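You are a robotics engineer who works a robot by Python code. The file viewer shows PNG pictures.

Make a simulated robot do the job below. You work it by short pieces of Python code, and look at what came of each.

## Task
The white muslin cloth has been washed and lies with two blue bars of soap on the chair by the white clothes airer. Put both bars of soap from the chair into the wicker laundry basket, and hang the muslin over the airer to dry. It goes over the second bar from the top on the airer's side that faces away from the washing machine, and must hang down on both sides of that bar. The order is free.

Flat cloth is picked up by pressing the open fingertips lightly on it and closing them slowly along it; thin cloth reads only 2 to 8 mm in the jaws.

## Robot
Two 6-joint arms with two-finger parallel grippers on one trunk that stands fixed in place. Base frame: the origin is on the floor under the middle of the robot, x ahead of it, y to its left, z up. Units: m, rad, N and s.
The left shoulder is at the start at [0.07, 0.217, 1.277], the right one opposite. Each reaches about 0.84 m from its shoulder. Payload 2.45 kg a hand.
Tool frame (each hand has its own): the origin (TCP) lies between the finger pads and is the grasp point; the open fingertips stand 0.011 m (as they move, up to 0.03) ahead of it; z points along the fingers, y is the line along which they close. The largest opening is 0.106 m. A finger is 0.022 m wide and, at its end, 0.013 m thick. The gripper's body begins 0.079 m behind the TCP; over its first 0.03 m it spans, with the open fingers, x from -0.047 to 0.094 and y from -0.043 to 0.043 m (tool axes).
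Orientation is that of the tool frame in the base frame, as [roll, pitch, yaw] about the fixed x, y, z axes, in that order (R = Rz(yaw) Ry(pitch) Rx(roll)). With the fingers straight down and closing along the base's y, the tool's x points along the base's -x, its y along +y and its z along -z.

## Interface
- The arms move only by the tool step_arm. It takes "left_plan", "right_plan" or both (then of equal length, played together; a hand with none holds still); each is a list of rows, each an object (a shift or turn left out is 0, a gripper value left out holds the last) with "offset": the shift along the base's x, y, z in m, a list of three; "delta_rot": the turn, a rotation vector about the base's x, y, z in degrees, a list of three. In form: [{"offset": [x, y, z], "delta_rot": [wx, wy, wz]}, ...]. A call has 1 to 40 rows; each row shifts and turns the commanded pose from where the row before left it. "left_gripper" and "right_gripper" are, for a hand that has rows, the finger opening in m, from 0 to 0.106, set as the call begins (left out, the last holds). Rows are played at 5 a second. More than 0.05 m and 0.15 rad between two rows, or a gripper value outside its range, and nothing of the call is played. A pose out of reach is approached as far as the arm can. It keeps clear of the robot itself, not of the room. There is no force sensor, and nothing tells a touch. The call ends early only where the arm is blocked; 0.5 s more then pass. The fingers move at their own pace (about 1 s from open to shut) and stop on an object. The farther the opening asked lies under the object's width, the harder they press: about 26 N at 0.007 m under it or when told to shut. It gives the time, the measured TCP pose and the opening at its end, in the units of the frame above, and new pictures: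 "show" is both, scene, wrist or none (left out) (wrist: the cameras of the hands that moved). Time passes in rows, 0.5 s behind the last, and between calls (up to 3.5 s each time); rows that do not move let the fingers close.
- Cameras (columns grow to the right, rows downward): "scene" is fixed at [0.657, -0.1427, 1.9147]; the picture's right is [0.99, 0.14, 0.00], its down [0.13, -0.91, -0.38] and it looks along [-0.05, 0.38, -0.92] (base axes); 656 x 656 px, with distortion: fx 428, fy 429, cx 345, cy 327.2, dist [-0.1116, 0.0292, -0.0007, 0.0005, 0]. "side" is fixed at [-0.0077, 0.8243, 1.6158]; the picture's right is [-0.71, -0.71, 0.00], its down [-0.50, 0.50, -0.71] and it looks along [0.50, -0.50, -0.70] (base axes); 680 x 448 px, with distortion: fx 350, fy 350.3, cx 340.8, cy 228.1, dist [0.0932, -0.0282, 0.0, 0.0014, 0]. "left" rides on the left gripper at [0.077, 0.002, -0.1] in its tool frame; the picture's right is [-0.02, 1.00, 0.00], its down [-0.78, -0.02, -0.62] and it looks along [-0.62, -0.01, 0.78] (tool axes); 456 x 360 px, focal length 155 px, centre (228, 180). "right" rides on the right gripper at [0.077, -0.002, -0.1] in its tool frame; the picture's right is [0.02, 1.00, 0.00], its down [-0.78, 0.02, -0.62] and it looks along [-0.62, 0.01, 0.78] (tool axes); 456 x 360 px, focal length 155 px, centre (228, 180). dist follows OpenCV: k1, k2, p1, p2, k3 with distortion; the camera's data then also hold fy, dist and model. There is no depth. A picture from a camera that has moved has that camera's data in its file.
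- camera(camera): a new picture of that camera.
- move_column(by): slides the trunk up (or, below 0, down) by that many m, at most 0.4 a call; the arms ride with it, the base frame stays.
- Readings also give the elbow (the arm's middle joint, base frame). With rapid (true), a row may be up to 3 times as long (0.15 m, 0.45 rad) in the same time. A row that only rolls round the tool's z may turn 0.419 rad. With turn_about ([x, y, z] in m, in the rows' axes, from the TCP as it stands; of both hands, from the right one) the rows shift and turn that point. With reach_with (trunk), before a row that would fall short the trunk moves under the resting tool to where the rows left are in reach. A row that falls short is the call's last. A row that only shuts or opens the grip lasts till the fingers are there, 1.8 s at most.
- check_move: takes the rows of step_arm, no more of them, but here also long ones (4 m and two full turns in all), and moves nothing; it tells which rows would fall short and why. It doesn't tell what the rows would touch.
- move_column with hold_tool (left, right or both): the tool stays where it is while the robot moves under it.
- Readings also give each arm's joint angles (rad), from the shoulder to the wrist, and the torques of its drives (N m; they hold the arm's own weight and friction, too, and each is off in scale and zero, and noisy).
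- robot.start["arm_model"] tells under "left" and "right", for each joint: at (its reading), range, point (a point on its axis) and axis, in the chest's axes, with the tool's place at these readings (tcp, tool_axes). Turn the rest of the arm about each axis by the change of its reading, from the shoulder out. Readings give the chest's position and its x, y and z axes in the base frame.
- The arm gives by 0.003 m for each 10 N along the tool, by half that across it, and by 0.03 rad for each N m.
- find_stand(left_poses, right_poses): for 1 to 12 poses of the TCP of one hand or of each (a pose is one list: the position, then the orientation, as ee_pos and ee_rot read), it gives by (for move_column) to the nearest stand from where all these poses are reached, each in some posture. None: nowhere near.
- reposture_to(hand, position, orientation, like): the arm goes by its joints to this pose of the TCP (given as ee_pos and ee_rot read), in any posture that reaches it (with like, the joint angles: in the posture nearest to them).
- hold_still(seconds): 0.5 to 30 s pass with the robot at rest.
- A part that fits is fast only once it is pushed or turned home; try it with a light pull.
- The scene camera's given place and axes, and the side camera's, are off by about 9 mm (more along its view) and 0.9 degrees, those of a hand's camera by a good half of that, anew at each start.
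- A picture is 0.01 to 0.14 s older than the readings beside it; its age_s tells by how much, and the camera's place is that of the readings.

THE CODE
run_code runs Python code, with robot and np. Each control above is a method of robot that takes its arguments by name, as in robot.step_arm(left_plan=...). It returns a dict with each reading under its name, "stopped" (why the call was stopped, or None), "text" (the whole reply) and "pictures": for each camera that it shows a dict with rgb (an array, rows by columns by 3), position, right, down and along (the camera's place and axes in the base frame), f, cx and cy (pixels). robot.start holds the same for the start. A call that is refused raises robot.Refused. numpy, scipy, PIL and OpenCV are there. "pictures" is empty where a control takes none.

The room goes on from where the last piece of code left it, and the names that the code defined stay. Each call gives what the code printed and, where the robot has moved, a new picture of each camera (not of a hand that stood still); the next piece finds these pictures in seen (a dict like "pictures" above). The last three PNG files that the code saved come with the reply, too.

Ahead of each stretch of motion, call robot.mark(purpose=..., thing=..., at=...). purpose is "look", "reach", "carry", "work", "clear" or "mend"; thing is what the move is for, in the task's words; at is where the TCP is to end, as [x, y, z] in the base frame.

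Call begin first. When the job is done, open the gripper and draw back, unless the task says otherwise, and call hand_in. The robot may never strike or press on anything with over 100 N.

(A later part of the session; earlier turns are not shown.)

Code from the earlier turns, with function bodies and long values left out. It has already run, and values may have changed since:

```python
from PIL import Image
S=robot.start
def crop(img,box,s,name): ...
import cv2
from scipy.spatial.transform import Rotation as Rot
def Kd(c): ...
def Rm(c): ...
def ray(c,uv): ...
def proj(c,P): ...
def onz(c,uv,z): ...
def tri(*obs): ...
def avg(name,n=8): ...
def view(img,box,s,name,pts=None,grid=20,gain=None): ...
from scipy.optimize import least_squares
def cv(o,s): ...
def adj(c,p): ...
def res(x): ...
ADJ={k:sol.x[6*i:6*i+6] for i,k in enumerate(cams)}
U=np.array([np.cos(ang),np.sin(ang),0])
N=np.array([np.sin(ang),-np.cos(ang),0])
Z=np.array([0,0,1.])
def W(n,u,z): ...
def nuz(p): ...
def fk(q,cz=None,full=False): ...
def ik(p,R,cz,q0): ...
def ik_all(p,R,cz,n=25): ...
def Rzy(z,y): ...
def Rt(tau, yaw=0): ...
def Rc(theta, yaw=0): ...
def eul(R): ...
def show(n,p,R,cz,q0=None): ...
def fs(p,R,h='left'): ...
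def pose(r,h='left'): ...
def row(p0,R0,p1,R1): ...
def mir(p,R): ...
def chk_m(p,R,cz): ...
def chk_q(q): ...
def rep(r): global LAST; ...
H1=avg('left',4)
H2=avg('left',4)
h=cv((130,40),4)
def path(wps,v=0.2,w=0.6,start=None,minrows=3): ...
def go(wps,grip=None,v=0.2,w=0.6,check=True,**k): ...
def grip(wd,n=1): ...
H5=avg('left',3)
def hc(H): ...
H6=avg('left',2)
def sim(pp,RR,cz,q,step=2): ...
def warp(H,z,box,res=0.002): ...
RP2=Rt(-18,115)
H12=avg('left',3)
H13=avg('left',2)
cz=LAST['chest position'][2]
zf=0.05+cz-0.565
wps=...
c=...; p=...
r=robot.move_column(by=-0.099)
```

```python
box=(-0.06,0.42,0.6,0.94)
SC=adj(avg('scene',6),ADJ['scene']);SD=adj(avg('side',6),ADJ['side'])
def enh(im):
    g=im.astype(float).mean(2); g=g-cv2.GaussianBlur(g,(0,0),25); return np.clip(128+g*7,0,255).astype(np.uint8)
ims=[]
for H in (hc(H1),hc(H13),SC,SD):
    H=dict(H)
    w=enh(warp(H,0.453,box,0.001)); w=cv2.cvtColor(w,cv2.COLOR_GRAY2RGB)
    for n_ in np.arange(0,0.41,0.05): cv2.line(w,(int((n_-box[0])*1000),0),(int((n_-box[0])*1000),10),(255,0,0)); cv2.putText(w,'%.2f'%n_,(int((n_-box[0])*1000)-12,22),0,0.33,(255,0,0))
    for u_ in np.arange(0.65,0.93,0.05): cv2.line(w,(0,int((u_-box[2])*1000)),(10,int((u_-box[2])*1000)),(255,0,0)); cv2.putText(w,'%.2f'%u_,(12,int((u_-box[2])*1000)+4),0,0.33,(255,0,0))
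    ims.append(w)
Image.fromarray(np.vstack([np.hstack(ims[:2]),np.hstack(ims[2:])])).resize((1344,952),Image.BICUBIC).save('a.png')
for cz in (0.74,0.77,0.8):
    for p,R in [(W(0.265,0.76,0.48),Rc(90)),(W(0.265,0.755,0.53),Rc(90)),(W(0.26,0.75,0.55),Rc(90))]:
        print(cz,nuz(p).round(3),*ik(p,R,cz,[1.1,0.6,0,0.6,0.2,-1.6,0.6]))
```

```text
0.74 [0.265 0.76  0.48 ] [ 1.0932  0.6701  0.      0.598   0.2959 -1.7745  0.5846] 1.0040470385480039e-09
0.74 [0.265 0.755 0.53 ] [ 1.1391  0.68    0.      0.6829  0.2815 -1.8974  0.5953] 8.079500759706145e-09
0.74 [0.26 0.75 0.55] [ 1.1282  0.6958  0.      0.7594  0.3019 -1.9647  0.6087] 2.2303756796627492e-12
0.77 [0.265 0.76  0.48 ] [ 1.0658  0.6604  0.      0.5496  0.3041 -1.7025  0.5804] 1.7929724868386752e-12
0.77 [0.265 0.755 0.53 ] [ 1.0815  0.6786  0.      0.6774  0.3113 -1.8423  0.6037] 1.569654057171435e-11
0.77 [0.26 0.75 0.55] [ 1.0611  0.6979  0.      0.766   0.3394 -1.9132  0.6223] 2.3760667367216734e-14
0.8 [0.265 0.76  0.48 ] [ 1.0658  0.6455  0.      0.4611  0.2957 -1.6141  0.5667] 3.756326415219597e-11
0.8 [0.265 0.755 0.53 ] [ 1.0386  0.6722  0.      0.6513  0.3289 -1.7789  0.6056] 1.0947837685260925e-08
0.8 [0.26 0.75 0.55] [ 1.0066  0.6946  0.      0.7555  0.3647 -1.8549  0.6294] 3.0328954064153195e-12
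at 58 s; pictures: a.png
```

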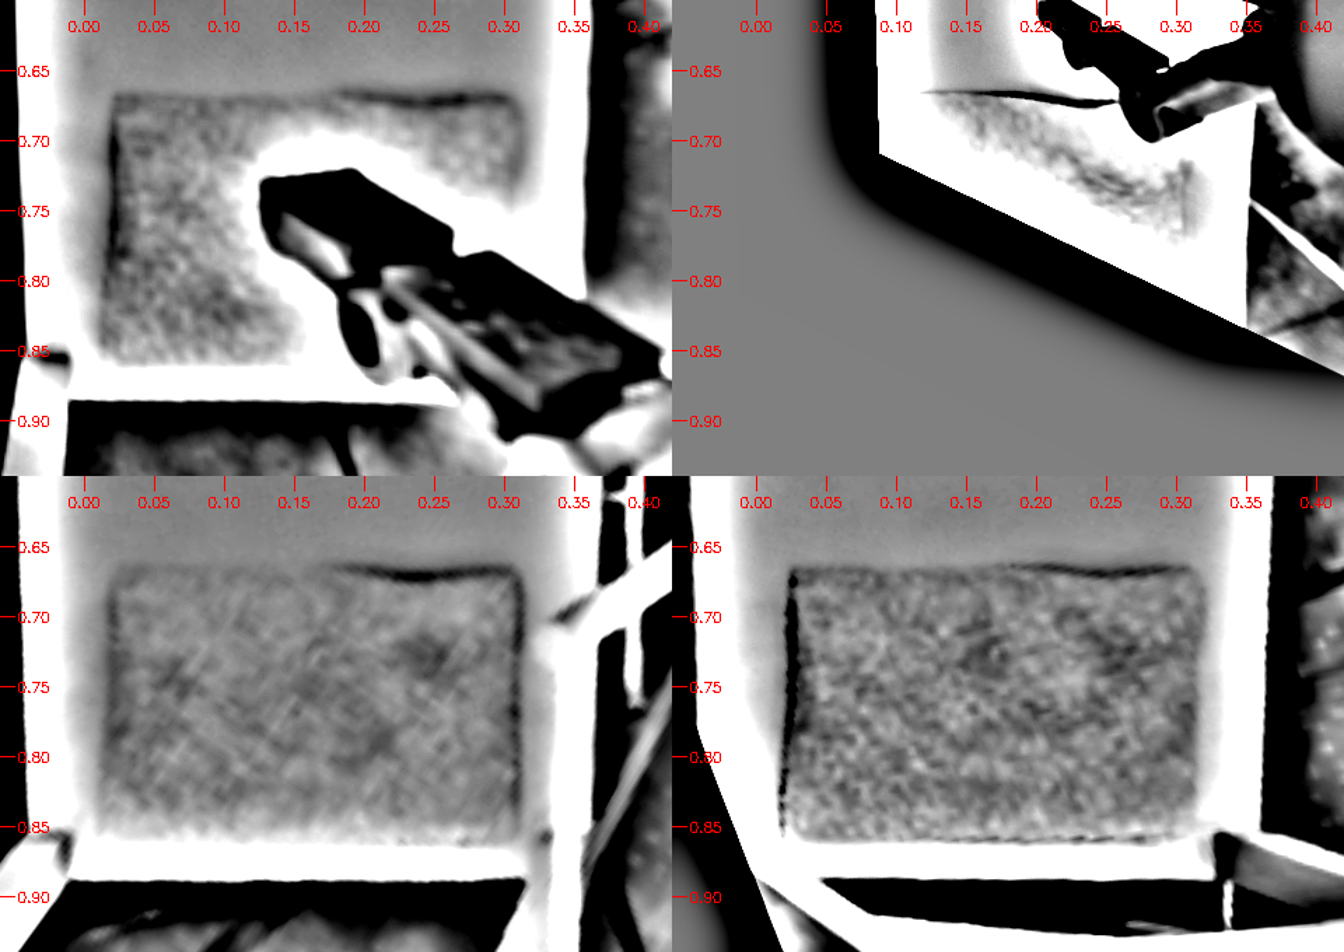

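```python
p,R=pose(LAST); by=0.225; cz=LAST['chest position'][2]+by
def Rl(lean,az,yaw=0):  # cloth hand, fingers leaning toward direction az (deg from +N toward +U)
    d=N*np.cos(np.radians(az))+U*np.sin(np.radians(az))
    return Rot.from_rotvec(np.cross(-Z,d)*np.radians(lean)).as_matrix()@Rc(90,yaw)
wpsC=[(W(0.49,0.31,0.42),Rl(4,-30,18)),(W(0.43,0.44,0.535),Rl(18,20,8)),(W(0.33,0.62,0.55),Rl(14,45,2)),(W(0.266,0.76,0.52),Rc(90))]
rows,pp,RR=path(wpsC,v=0.17,w=0.55,start=(p+np.array([0,0,by]),R))
print(len(rows)); sim(pp,RR,cz,LAST['left_joint angles'])
print(robot.check_move(left_plan=rows)['text'])
```

```text
24
0 [0.529 0.227 0.272] [ 0.78 -0.28  0.    0.44  0.11 -1.2   1.74] 0.0 elb [0.21 0.24 0.61] wr [0.503 0.287 0.479]
2 [0.522 0.241 0.306] [ 0.66 -0.3   0.    0.76  0.01 -1.4   1.73] 0.0 elb [0.19 0.23 0.58] wr [0.5   0.291 0.516]
4 [0.508 0.271 0.363] [ 0.59 -0.32  0.    1.06 -0.11 -1.63  1.67] 0.0 elb [0.18 0.22 0.57] wr [0.491 0.301 0.577]
6 [0.492 0.305 0.414] [ 0.59 -0.31  0.    1.25 -0.2  -1.8   1.58] 0.0 elb [0.18 0.22 0.57] wr [0.479 0.315 0.63 ]
8 [0.474 0.345 0.464] [ 0.56 -0.27  0.    1.47 -0.21 -1.91  1.44] 0.0 elb [0.17 0.23 0.56] wr [0.446 0.342 0.679]
10 [0.452 0.392 0.511] [ 0.56 -0.15  0.    1.65 -0.12 -1.98  1.34] 0.0 elb [0.15 0.26 0.56] wr [0.406 0.378 0.723]
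12 [0.429 0.442 0.535] [ 0.54  0.03  0.    1.76  0.06 -1.99  1.3 ] 0.0 elb [0.13 0.31 0.55] wr [0.366 0.419 0.742]
14 [0.4   0.496 0.543] [ 0.56  0.23  0.    1.74  0.24 -2.01  1.28] 0.0 elb [0.11 0.36 0.56] wr [0.345 0.469 0.751]
16 [0.366 0.554 0.548] [ 0.57  0.43  0.    1.69  0.41 -1.99  1.24] 0.0 elb [0.07 0.41 0.58] wr [0.319 0.522 0.757]
18 [0.334 0.612 0.55 ] [ 0.58  0.6   0.    1.59  0.52 -1.93  1.15] 0.0 elb [0.05 0.45 0.6 ] wr [0.296 0.576 0.76 ]
20 [0.307 0.67  0.545] [ 0.68  0.68  0.    1.34  0.55 -1.91  0.98] 0.0 elb [0.05 0.47 0.63] wr [0.283 0.646 0.759]
22 [0.28  0.728 0.53 ] [ 0.87  0.68  0.    0.95  0.45 -1.86  0.75] 0.0 elb [0.07 0.48 0.66] wr [0.272 0.72  0.747]
24 [0.266 0.76  0.52 ] [ 1.09  0.67  0.    0.58  0.3  -1.75  0.58] 0.0 elb [0.1  0.49 0.71] wr [0.266 0.76  0.737]
left hand would fall short: row 1, 2, 3, 4, 5, 6, 7, 8, 9, 10, 11, 12, 22, 23, 24 (row 1: the arm would meet the robot's body; short by 0.005 m and 0.0 rad; another posture of the arm reaches the last pose; with reach_with the robot looks for a place from which the rows are in reach)
at 58 s; pictures: scene, side
```

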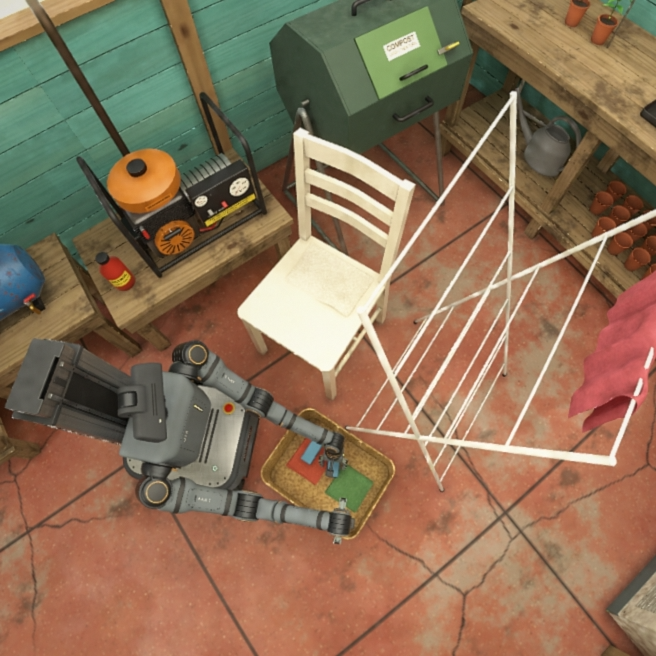

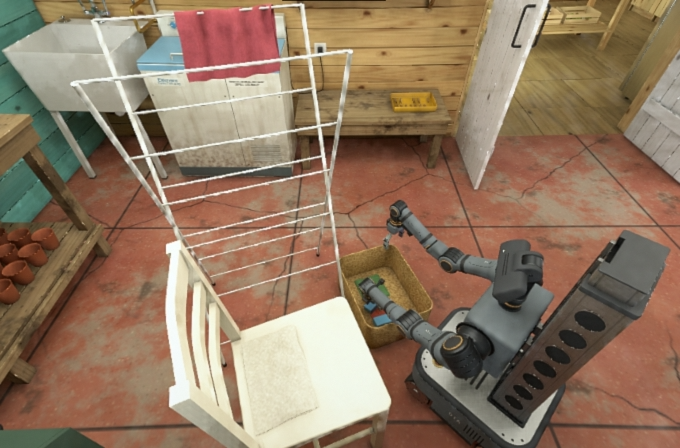

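```python
def jpath(qs,cz):
    return [fk(np.array(q,float),cz) for q in qs]
wpsC=jpath([[0.79,-0.24,0,0.95,0.02,-1.6,1.6],[0.78,-0.05,0,1.3,0.05,-1.88,1.35],[0.85,0.33,0,1.17,0.25,-1.9,1.0]],cz)+[(W(0.266,0.76,0.52),Rc(90))]
rows,pp,RR=path(wpsC,v=0.17,w=0.55,start=(p+np.array([0,0,by]),R))
print(len(rows)); sim(pp,RR,cz,LAST['left_joint angles'])
print(robot.check_move(left_plan=rows)['text'])
print(robot.check_move(left_plan=rows+[{'offset':[0,0,-0.045]}])['text'])
```

```text
24
0 [0.529 0.227 0.272] [ 0.78 -0.28  0.    0.44  0.11 -1.2   1.74] 0.0 elb [0.21 0.24 0.61] wr [0.503 0.287 0.479]
2 [0.544 0.243 0.308] [ 0.78 -0.29  0.    0.57  0.08 -1.3   1.73] 0.0 elb [0.21 0.24 0.61] wr [0.516 0.296 0.516]
4 [0.562 0.277 0.368] [ 0.81 -0.27  0.    0.72  0.05 -1.44  1.68] 0.0 elb [0.21 0.25 0.61] wr [0.527 0.32  0.578]
6 [0.562 0.312 0.42 ] [ 0.8  -0.24  0.    0.92  0.02 -1.58  1.61] 0.0 elb [0.21 0.26 0.61] wr [0.52  0.343 0.631]
8 [0.543 0.352 0.47 ] [ 0.78 -0.2   0.    1.12  0.   -1.74  1.51] 0.0 elb [0.2  0.27 0.6 ] wr [0.499 0.371 0.682]
10 [0.517 0.405 0.51 ] [ 0.79 -0.1   0.    1.26  0.03 -1.86  1.4 ] 0.0 elb [0.19 0.3  0.6 ] wr [0.471 0.411 0.723]
12 [0.489 0.461 0.522] [ 0.79  0.02  0.    1.29  0.1  -1.9   1.29] 0.0 elb [0.18 0.33 0.6 ] wr [0.447 0.458 0.735]
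14 [0.458 0.521 0.527] [ 0.82  0.17  0.    1.26  0.18 -1.92  1.17] 0.0 elb [0.16 0.37 0.61] wr [0.423 0.513 0.741]
16 [0.424 0.581 0.529] [ 0.84  0.3   0.    1.19  0.24 -1.91  1.04] 0.0 elb [0.15 0.4  0.62] wr [0.397 0.568 0.744]
18 [0.388 0.637 0.529] [ 0.89  0.42  0.    1.07  0.3  -1.88  0.93] 0.0 elb [0.13 0.43 0.64] wr [0.368 0.626 0.745]
20 [0.344 0.688 0.527] [ 0.94  0.53  0.    0.93  0.34 -1.85  0.81] 0.0 elb [0.11 0.46 0.66] wr [0.332 0.681 0.744]
22 [0.295 0.735 0.523] [ 1.01  0.62  0.    0.74  0.34 -1.8   0.68] 0.0 elb [0.1  0.48 0.69] wr [0.29  0.733 0.74 ]
24 [0.266 0.76  0.52 ] [ 1.09  0.67  0.    0.58  0.3  -1.75  0.58] 0.0 elb [0.1  0.49 0.71] wr [0.266 0.76  0.737]
every row is in reach
every row is in reach
at 58 s; pictures: scene, side
```

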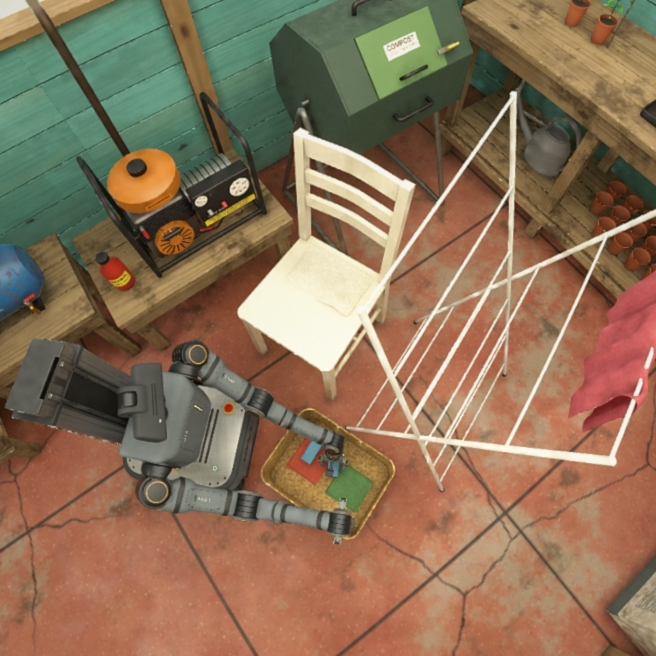

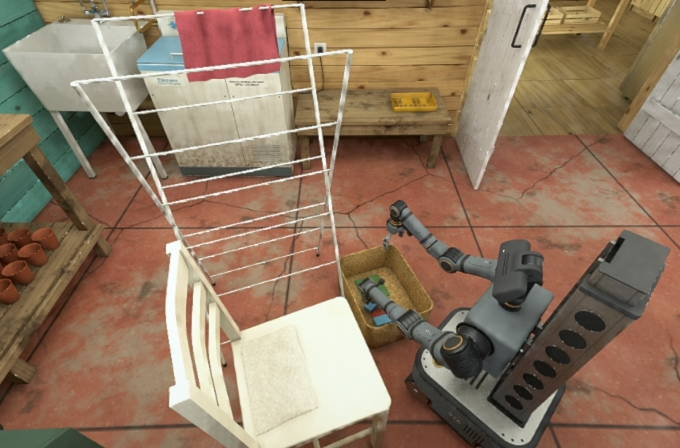

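```python
robot.mark(purpose='clear',thing='second blue bar of soap',at=(pose(LAST)[0]+np.array([0,0,0.225])).tolist())
r=robot.move_column(by=0.225); rep(r); cz=r['chest position'][2]
robot.mark(purpose='reach',thing='white muslin cloth',at=W(0.266,0.762,0.478).tolist())
wpsC=jpath([[0.77,-0.23,0,0.95,0.02,-1.6,1.6],[0.76,-0.04,0,1.33,0.05,-1.89,1.35],[0.85,0.33,0,1.19,0.25,-1.91,1.0]],cz)+[(W(0.266,0.76,0.525),Rc(90))]
r=go(wpsC,grip=0.062,v=0.17,w=0.55)
H16=avg('left',6)
view(H16['rgb'],(0,0,456,280),2.6,'a.png',gain=(120,255))
```

```text
t 61.7 stopped None p [ 0.5747 -0.0171  0.2722] nuz [0.5285 0.2265 0.2722] w 0.0764 cz 0.7884 q [0.749, -0.286, 0.0, 0.51, 0.099, -1.225, 1.738] tq [13.5, -6.8, 0.13, 8.0, 0.42, 0.06, -0.06]
24 rows; err [-0.0021 -0.001  -0.0015]
t 67.6 stopped None p [0.5592 0.5764 0.5235] nuz [0.2645 0.7583 0.5235] w 0.0623 cz 0.7891 q [1.063, 0.679, 0.0, 0.635, 0.326, -1.785, 0.593] tq [12.89, 9.58, 0.13, 8.74, 0.04, -0.14, -0.04]
at 68 s; pictures: scene, right, left, side, a.png
```

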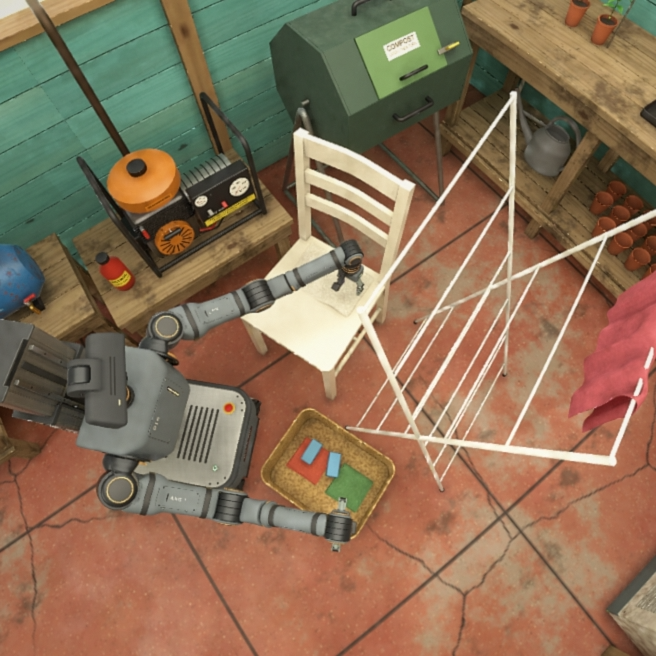

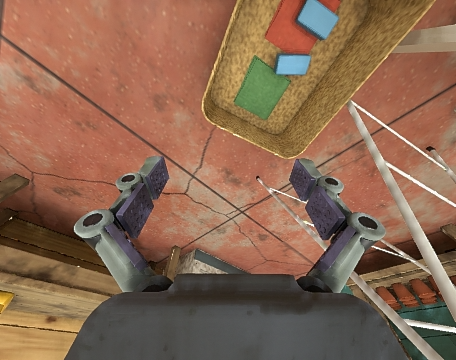

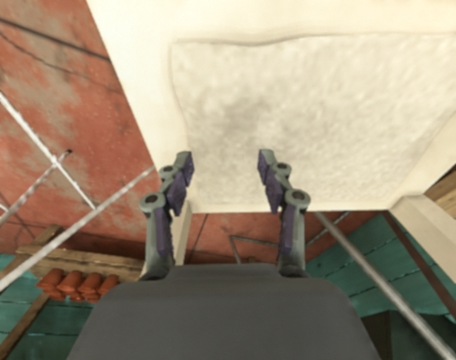

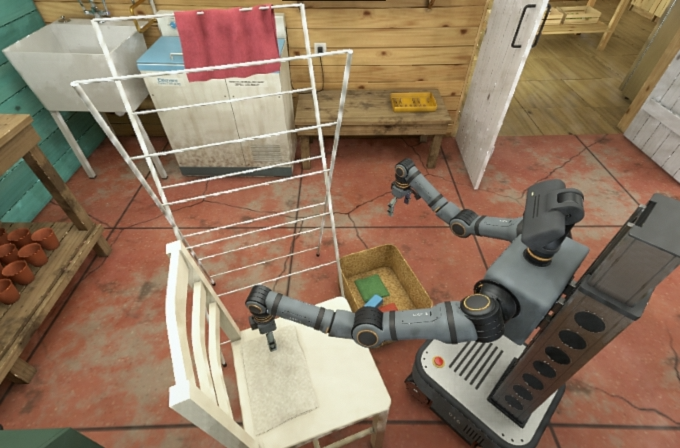

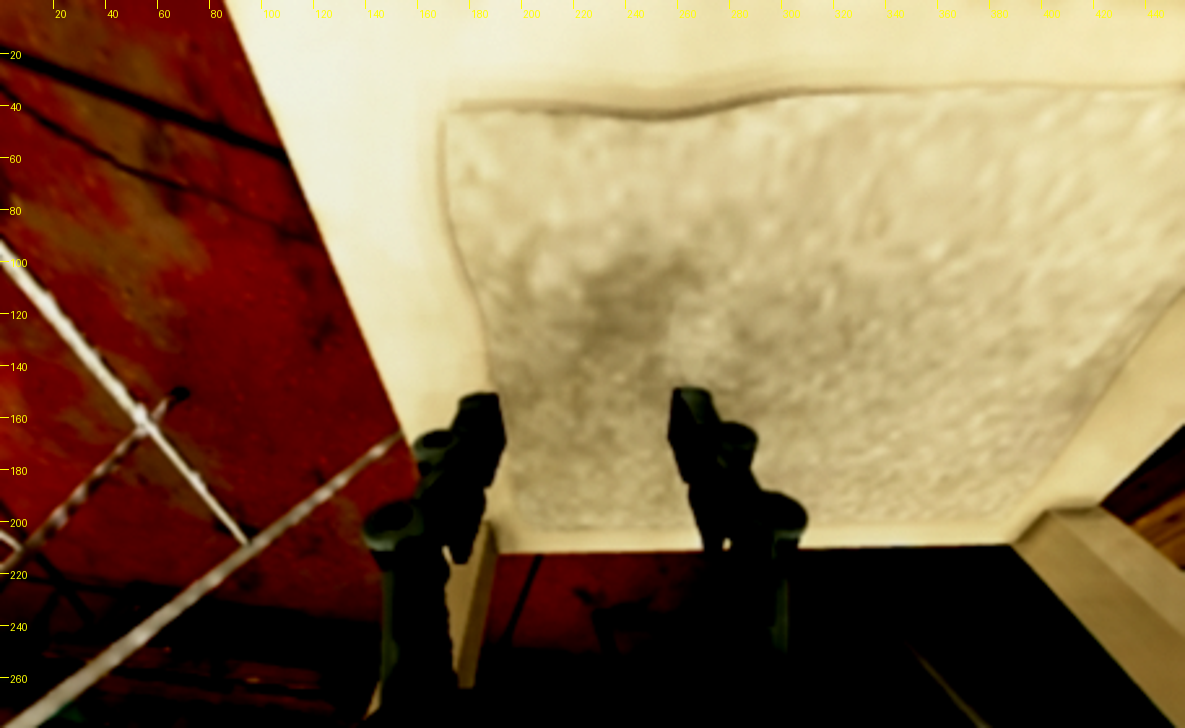

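```python
b=cv((0,0),2.6)
for z in (0.446,0.45,0.454,0.458):
    print(z,'back edge',[nuz(onz(hc(H16),b(*p),z))[:2].round(4) for p in[(520,553),(1000,543)]],'right edge',[nuz(onz(hc(H16),b(*p),z))[:2].round(4) for p in[(230,0),(313,215),(400,430)]])
    print('    cloth edge',[nuz(onz(hc(H16),b(*p),z))[:2].round(4) for p in[(445,110),(447,215),(482,320),(492,380),(520,528)]])
view(H13['rgb'],(150,100,456,300),3.6,'a.png',gain=(100,255))
view(H12['rgb'],(150,100,456,300),3.6,'b.png',gain=(150,255))
view(H2['rgb'],(180,40,456,300),3.6,'c.png',gain=(130,255))
```

```text
0.446 back edge [array([0.313 , 0.8956]), array([-0.0039,  0.8902])] right edge [array([0.3658, 0.6448]), array([0.3657, 0.6991]), array([0.3633, 0.7959])]
    cloth edge [array([0.308 , 0.6705]), array([0.3146, 0.7002]), array([0.3089, 0.7396]), array([0.3095, 0.7683]), array([0.3097, 0.8712])]
0.45 back edge [array([0.3118, 0.8909]), array([0.002 , 0.8856])] right edge [array([0.3634, 0.6456]), array([0.3632, 0.6988]), array([0.3609, 0.7934])]
    cloth edge [array([0.3068, 0.6708]), array([0.3133, 0.6998]), array([0.3077, 0.7384]), array([0.3084, 0.7663]), array([0.3086, 0.867 ])]
0.454 back edge [array([0.3105, 0.8861]), array([0.0078, 0.8809])] right edge [array([0.361 , 0.6465]), array([0.3608, 0.6984]), array([0.3586, 0.7909])]
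    cloth edge [array([0.3057, 0.6711]), array([0.3121, 0.6994]), array([0.3066, 0.7371]), array([0.3072, 0.7644]), array([0.3074, 0.8628])]
0.458 back edge [array([0.3093, 0.8814]), array([0.0136, 0.8763])] right edge [array([0.3586, 0.6473]), array([0.3584, 0.698 ]), array([0.3562, 0.7883])]
    cloth edge [array([0.3046, 0.6714]), array([0.3108, 0.6991]), array([0.3054, 0.7358]), array([0.306 , 0.7625]), array([0.3062, 0.8586])]
at 68 s; pictures: a.png, b.png, c.png
```

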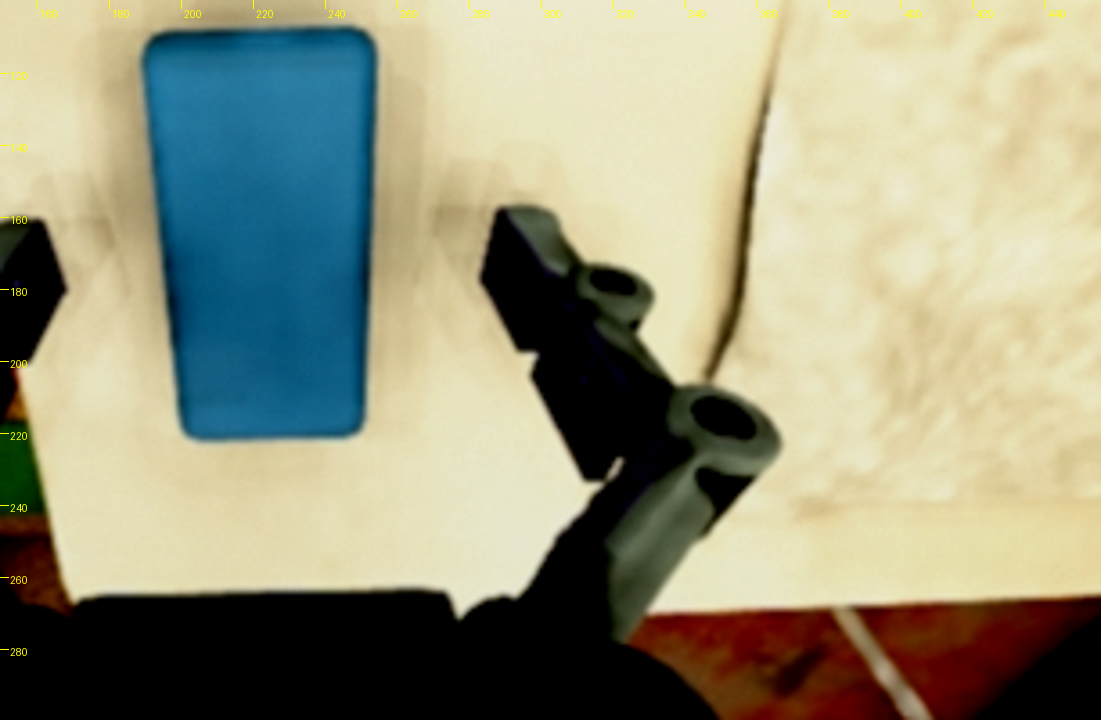

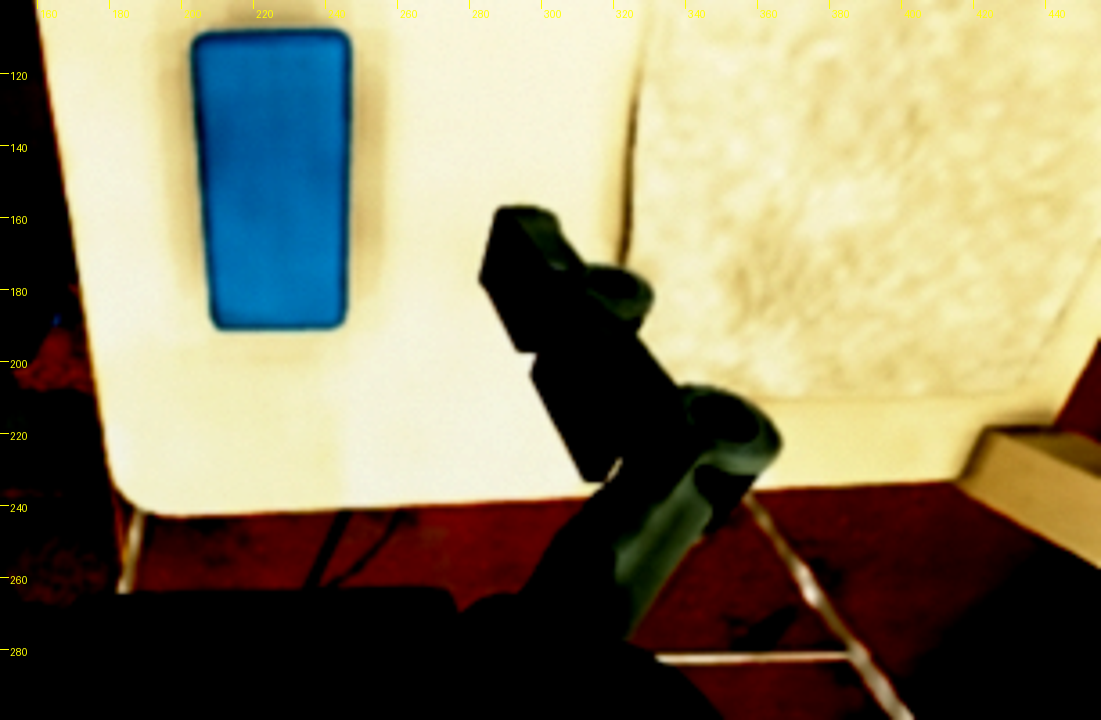

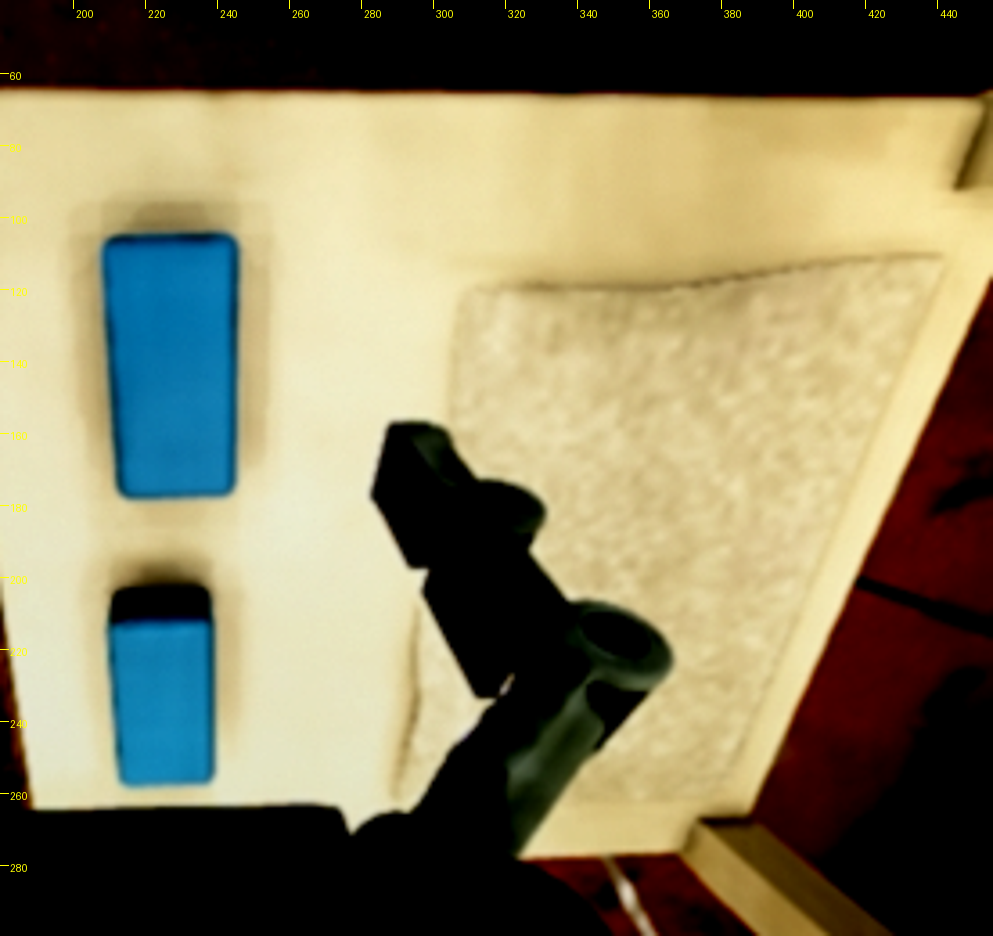

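```python
from scipy.ndimage import map_coordinates
EDG={'L':(np.array([-0.050,0.50]),np.array([-0.040,0.83])),'R':(np.array([0.371,0.50]),np.array([0.359,0.83])),'F':(np.array([0.0,0.452]),np.array([0.32,0.452])),'B':(np.array([0.02,0.886]),np.array([0.29,0.889]))}
cen=W(0.16,0.67,0.452)
views=dict(H1=H1,H2=H2,H5=H5,H6=H6,H12=H12,H13=H13,H16=H16)
E=[]
for vn,H in views.items():
    g=H['rgb'].astype(float)[...,1]
    for en,(a_,b_) in EDG.items():
        for s in np.linspace(0,1,25):
            P=W(*(a_+(b_-a_)*s),0.452); P2=W(*(a_+(b_-a_)*(s+0.01)),0.452)
            if (P-H['position'])@H['along']<0.03: continue
            uv,uv2,uc=proj(hc(H),[P,P2,P+(cen-P)*0.03]); t=uv2-uv;t/=np.linalg.norm(t);nn=np.array([-t[1],t[0]])
            if nn@(uc-uv)>0: nn=-nn
            if not(10<uv[0]<446 and 10<uv[1]<255): continue
            ss=np.arange(-9,9.01,0.25); pr_=map_coordinates(g,[uv[1]-.5+ss*nn[1],uv[0]-.5+ss*nn[0]],order=1)
            hi,lo=pr_[:12].mean(),pr_[-12:].mean()
            if hi<185 or lo>135 or pr_[:12].std()>5: continue
            k=np.argmin(np.gradient(np.convolve(pr_,np.ones(7)/7,'same'))[8:-8])+8
            E.append((vn,en,uv+ss[k]*nn))
print({(v,e):sum(1 for x in E if x[0]==v and x[1]==e) for v in views for e in EDG})
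def mount(H,m):
    H=dict(H);Rr_=Rm(H).T; H['position']=H['position']+Rr_@m[:3]; R2=Rr_@Rot.from_rotvec(m[3:]).as_matrix()
    H['right'],H['down'],H['along']=R2.T; return H
p_,R_=pose(S)
tips=[((-0.011,-0.053),(155,558)),((0.011,-0.053),(120,482)),((-0.011,0.053),(615,550)),((0.011,0.053),(635,472))]
def res2(x):
    m=x[:6];z=x[6];r=[]
    HH={k:mount(v,m) for k,v in views.items()}
    for vn,en,uv in E:
        H=HH[vn];i='LRFB'.index(en);a_,b_=EDG[en];ax=0 if en in'LR' else 1
        a_=a_.copy();b_=b_.copy();a_[ax]+=x[7+2*i];b_[ax]+=x[8+2*i]
        nrm=np.cross(W(*a_,z)-H['position'],W(*b_,z)-H['position']);nc=Rm(H)@nrm
        r.append((nc@np.array([(uv[0]-228)/H['f'],(uv[1]-180)/H['f'],1]))/np.hypot(nc[0],nc[1])*H['f']/1.0)
    for (tx,ty),q in tips: r+=list((proj(mount(S['pictures']['left'],m),p_+R_@np.array([tx,ty,0.011]))[0]-h(*q))/1.0)
    return np.r_[r,m[:3]/0.004,m[3:]/0.006]
s2_=least_squares(res2,np.r_[0.004,np.zeros(5),0.452,np.zeros(8)],loss='soft_l1',x_scale=0.005)
cov=np.linalg.inv(s2_.jac.T@s2_.jac)
print(s2_.x,np.sqrt(np.diag(cov))[:7],np.median(np.abs(s2_.fun)))
MNT=s2_.x[:6]
print([nuz(onz(mount(H16,MNT),b(*p),s2_.x[6]+0.002))[:2].round(4) for p in[(445,110),(447,215),(482,320),(492,380),(520,528)]])
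```

```text
{('H1', 'L'): 25, ('H1', 'R'): 22, ('H1', 'F'): 25, ('H1', 'B'): 14, ('H2', 'L'): 25, ('H2', 'R'): 0, ('H2', 'F'): 21, ('H2', 'B'): 20, ('H5', 'L'): 21, ('H5', 'R'): 0, ('H5', 'F'): 12, ('H5', 'B'): 4, ('H6', 'L'): 18, ('H6', 'R'): 0, ('H6', 'F'): 8, ('H6', 'B'): 0, ('H12', 'L'): 0, ('H12', 'R'): 13, ('H12', 'F'): 18, ('H12', 'B'): 0, ('H13', 'L'): 0, ('H13', 'R'): 0, ('H13', 'F'): 6, ('H13', 'B'): 0, ('H16', 'L'): 1, ('H16', 'R'): 11, ('H16', 'F'): 0, ('H16', 'B'): 18}
[ 0.0003  0.0001 -0.0007 -0.0041  0.0121  0.0037  0.4506 -0.0023 -0.0023
  0.0003  0.0006  0.0014  0.0028  0.0061  0.0036] [0.0008 0.0006 0.0013 0.0016 0.0019 0.0024 0.0015] 0.25684194968555085
[array([0.3079, 0.6714]), array([0.3142, 0.7001]), array([0.3085, 0.7381]), array([0.3091, 0.7658]), array([0.3089, 0.8657])]
at 68 s; pictures: none, as the robot has not moved
```

```python
gC=W(0.264,0.765,0.4778)
r=go([(gC,Rc(90))],v=0.04,minrows=7)
H17=avg('left',3)
view(H17['rgb'],(110,60,350,280),4,'a.png')
print(robot.hold_still.__doc__)
```

```text
8 rows; err [0.0029 0.0005 0.0067]
t 69.5 stopped None p [0.5645 0.5832 0.4845] nuz [0.2665 0.7667 0.4845] w 0.0628 cz 0.7892 q [1.15, 0.649, 0.0, 0.38, 0.253, -1.606, 0.539] tq [11.41, 6.78, 0.12, 6.55, -0.27, 0.29, -0.09]
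None
at 69 s; pictures: scene, left, side, a.png
```

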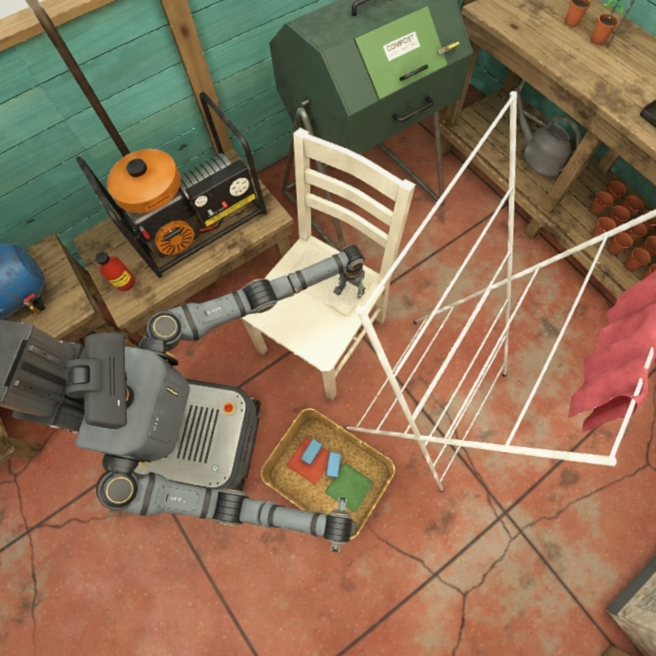

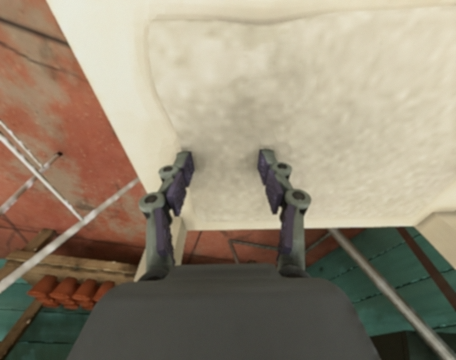

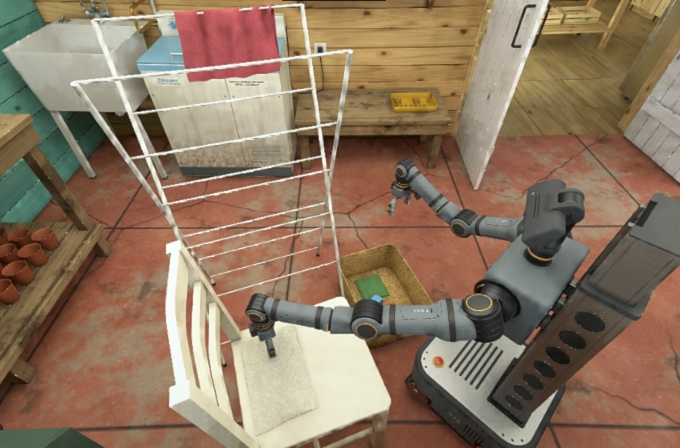

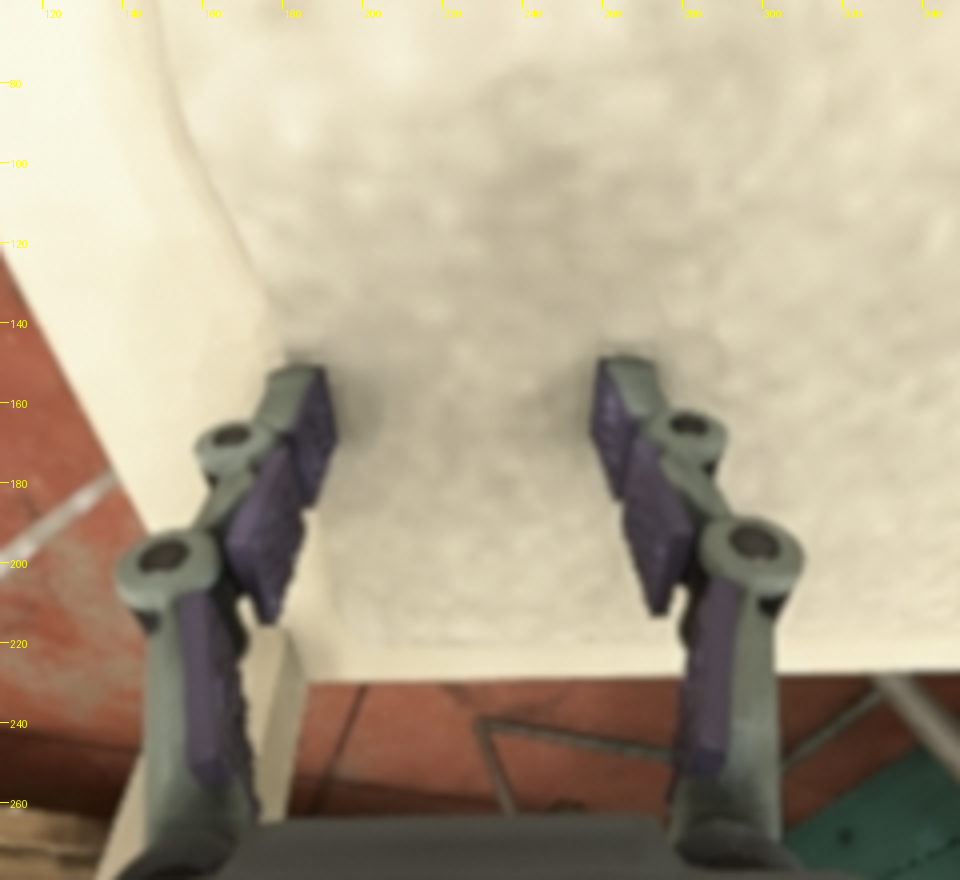

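```python
robot.mark(purpose='reach',thing='white muslin cloth',at=pose(LAST)[0].tolist())
ims=[]
for wd in (0.046,0.03):
    r=robot.step_arm(left_plan=[{'offset':[0,0,0]}],left_gripper=wd,show='wrist'); rep(r); ims.append(r['pictures']['left']['rgb'][60:280,110:350])
H18=avg('left',3)
view(H18['rgb'],(110,20,350,280),4,'a.png')
```

```text
t 71.0 stopped None p [0.5653 0.5845 0.4865] nuz [0.2667 0.7682 0.4865] w 0.0454 cz 0.7891 q [1.148, 0.649, 0.0, 0.389, 0.253, -1.609, 0.546] tq [9.16, 7.76, 0.09, 4.24, -0.37, 0.03, 0.02]
t 72.0 stopped None p [0.5657 0.5845 0.4866] nuz [0.267  0.7683 0.4866] w 0.0288 cz 0.7891 q [1.147, 0.649, 0.0, 0.394, 0.255, -1.613, 0.545] tq [8.44, 5.57, 0.05, 4.28, 0.02, -0.15, -0.03]
at 72 s; pictures: scene, left, side, a.png
```

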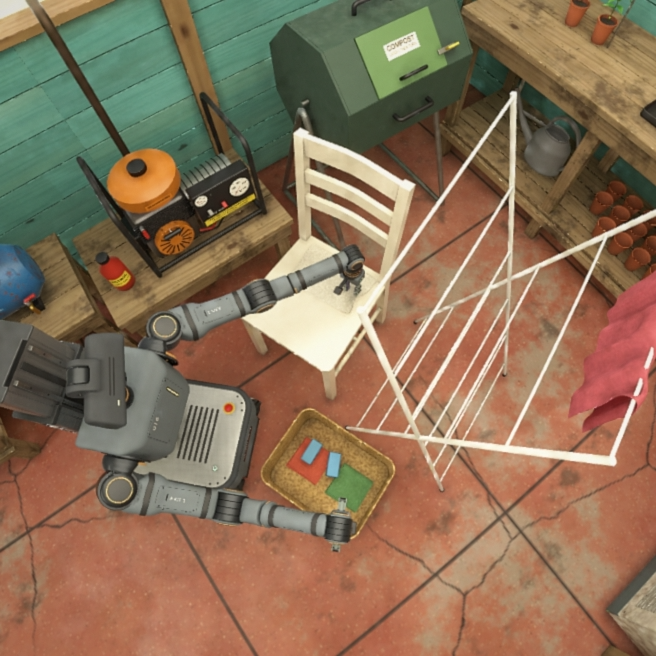

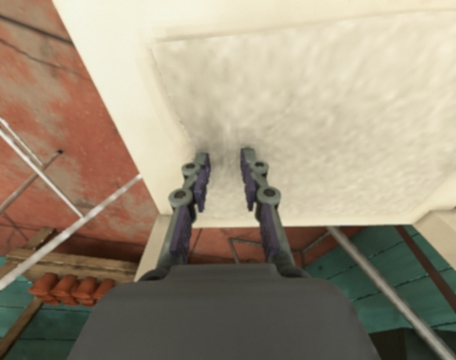

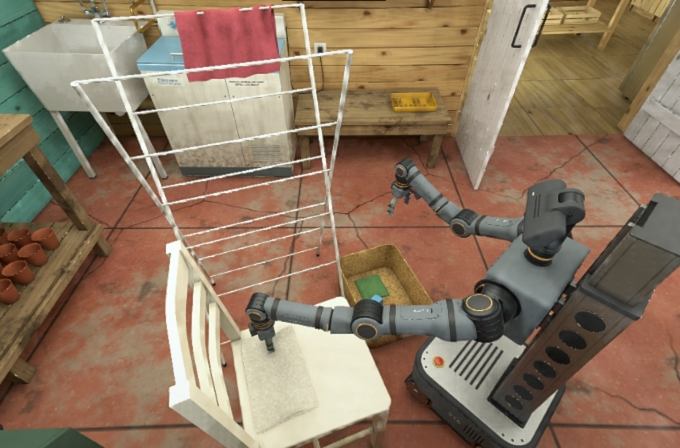

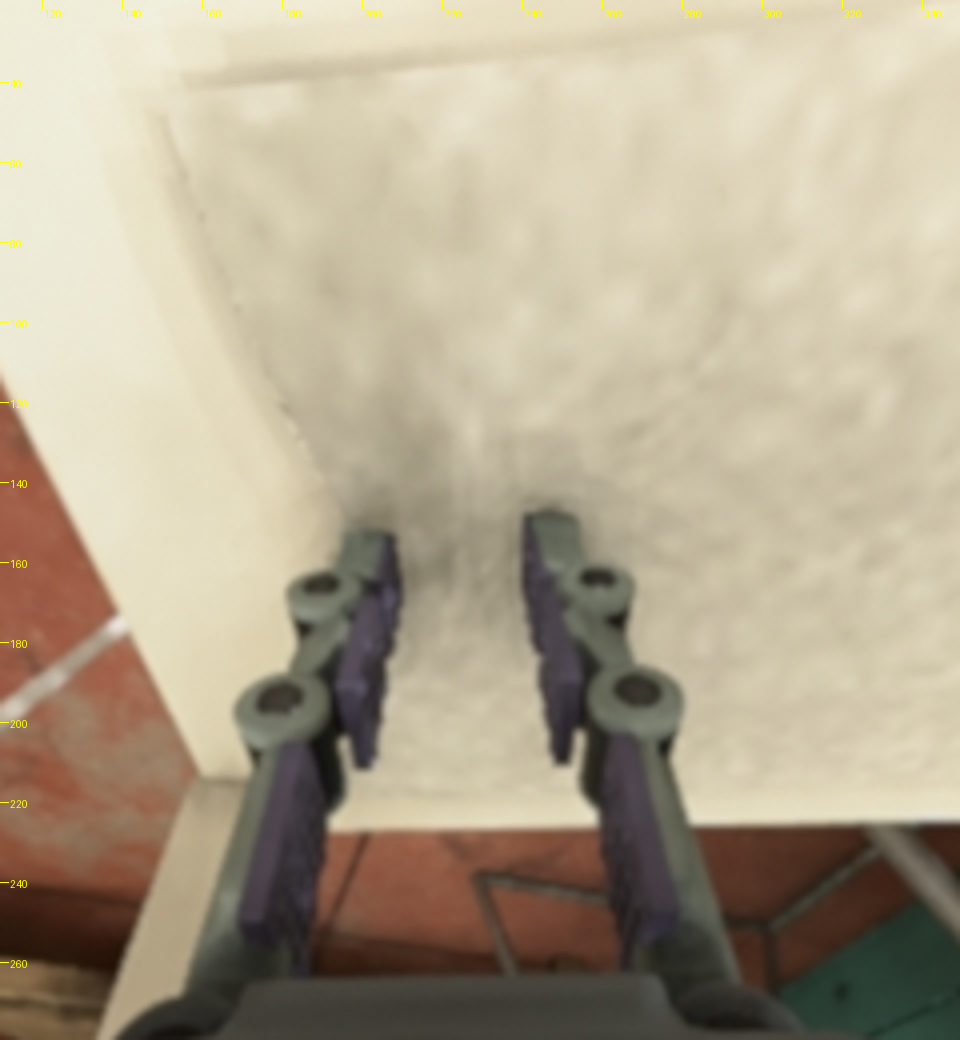

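```python
for wd,n in ((0.015,1),(0.0,3)):
    r=robot.step_arm(left_plan=[{'offset':[0,0,0]}]*n,left_gripper=wd); rep(r)
H19=avg('left',3)
view(H19['rgb'],(110,20,350,280),4,'a.png')
```

```text
t 73.9 stopped None p [0.5661 0.5837 0.4863] nuz [0.2677 0.7678 0.4863] w 0.0123 cz 0.7891 q [1.171, 0.646, 0.0, 0.356, 0.239, -1.595, 0.534] tq [9.51, 6.03, 0.04, 5.04, -0.35, 0.22, -0.1]
t 79.4 stopped None p [0.5663 0.5835 0.4859] nuz [0.268  0.7677 0.4859] w 0.0043 cz 0.7891 q [1.141, 0.649, 0.0, 0.401, 0.258, -1.611, 0.543] tq [9.36, 6.96, -0.05, 4.91, -0.14, -0.2, -0.02]
at 79 s; pictures: scene, left, side, a.png
```

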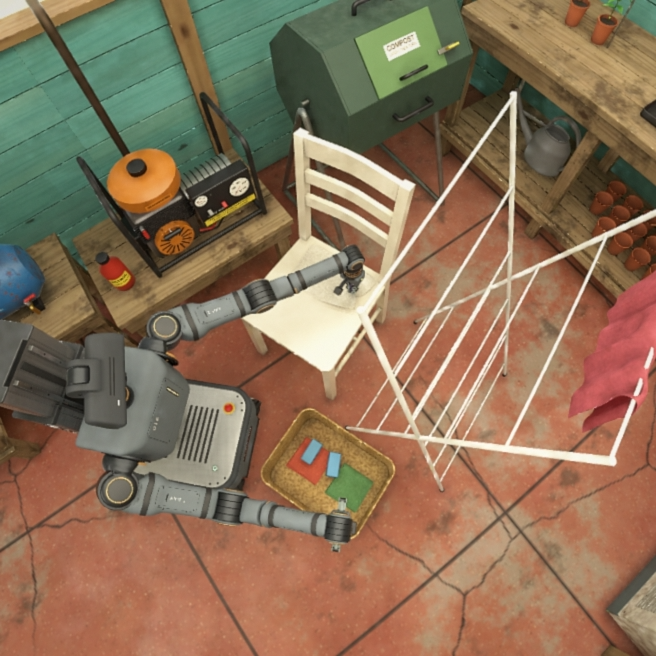

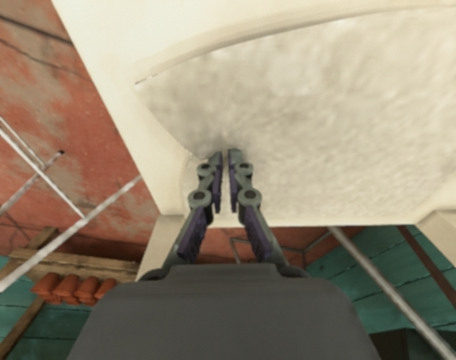

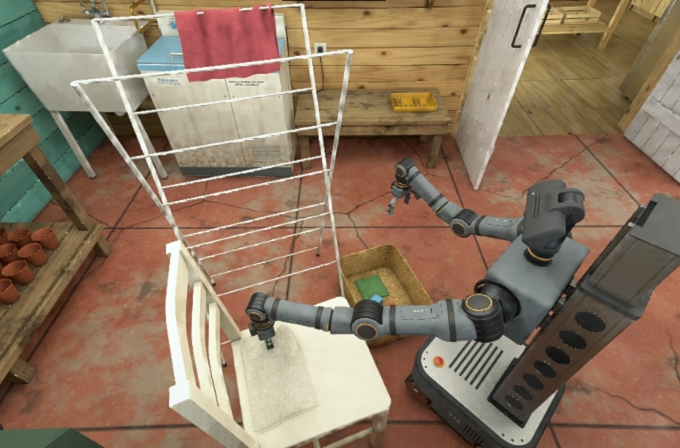

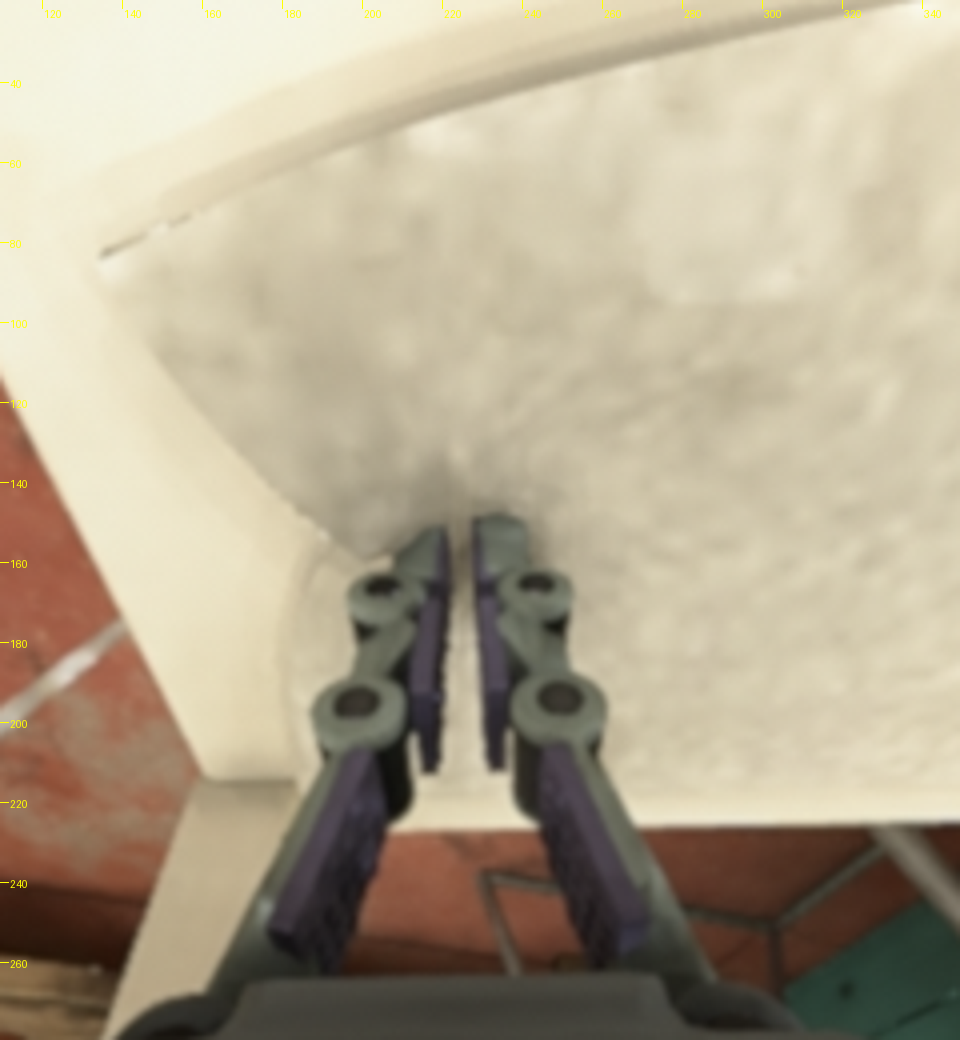

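```python
robot.mark(purpose='carry',thing='white muslin cloth',at=W(0.67,0.535,1.09).tolist())
r=go([(W(0.264,0.755,0.52),Rc(88)),(W(0.255,0.715,0.59),Rc(76))],v=0.08,w=0.4)
H20=avg('left',2);SD=adj(avg('side',3),ADJ['side']);SC=adj(avg('scene',3),ADJ['scene'])
view(SD['rgb'],(200,250,380,448),5,'a.png');view(SC['rgb'],(260,200,420,360),6,'b.png')
```

```text
10 rows; err [-0.0047  0.0004 -0.0062]
t 82.0 stopped None p [0.5276 0.5416 0.5838] nuz [0.2505 0.7134 0.5838] w 0.0001 cz 0.7881 q [0.677, 0.944, 0.0, 1.25, 0.951, -1.861, 0.913] tq [10.48, 15.18, -0.32, 5.78, 0.24, 0.13, -0.12]
at 82 s; pictures: scene, left, side, a.png, b.png
```

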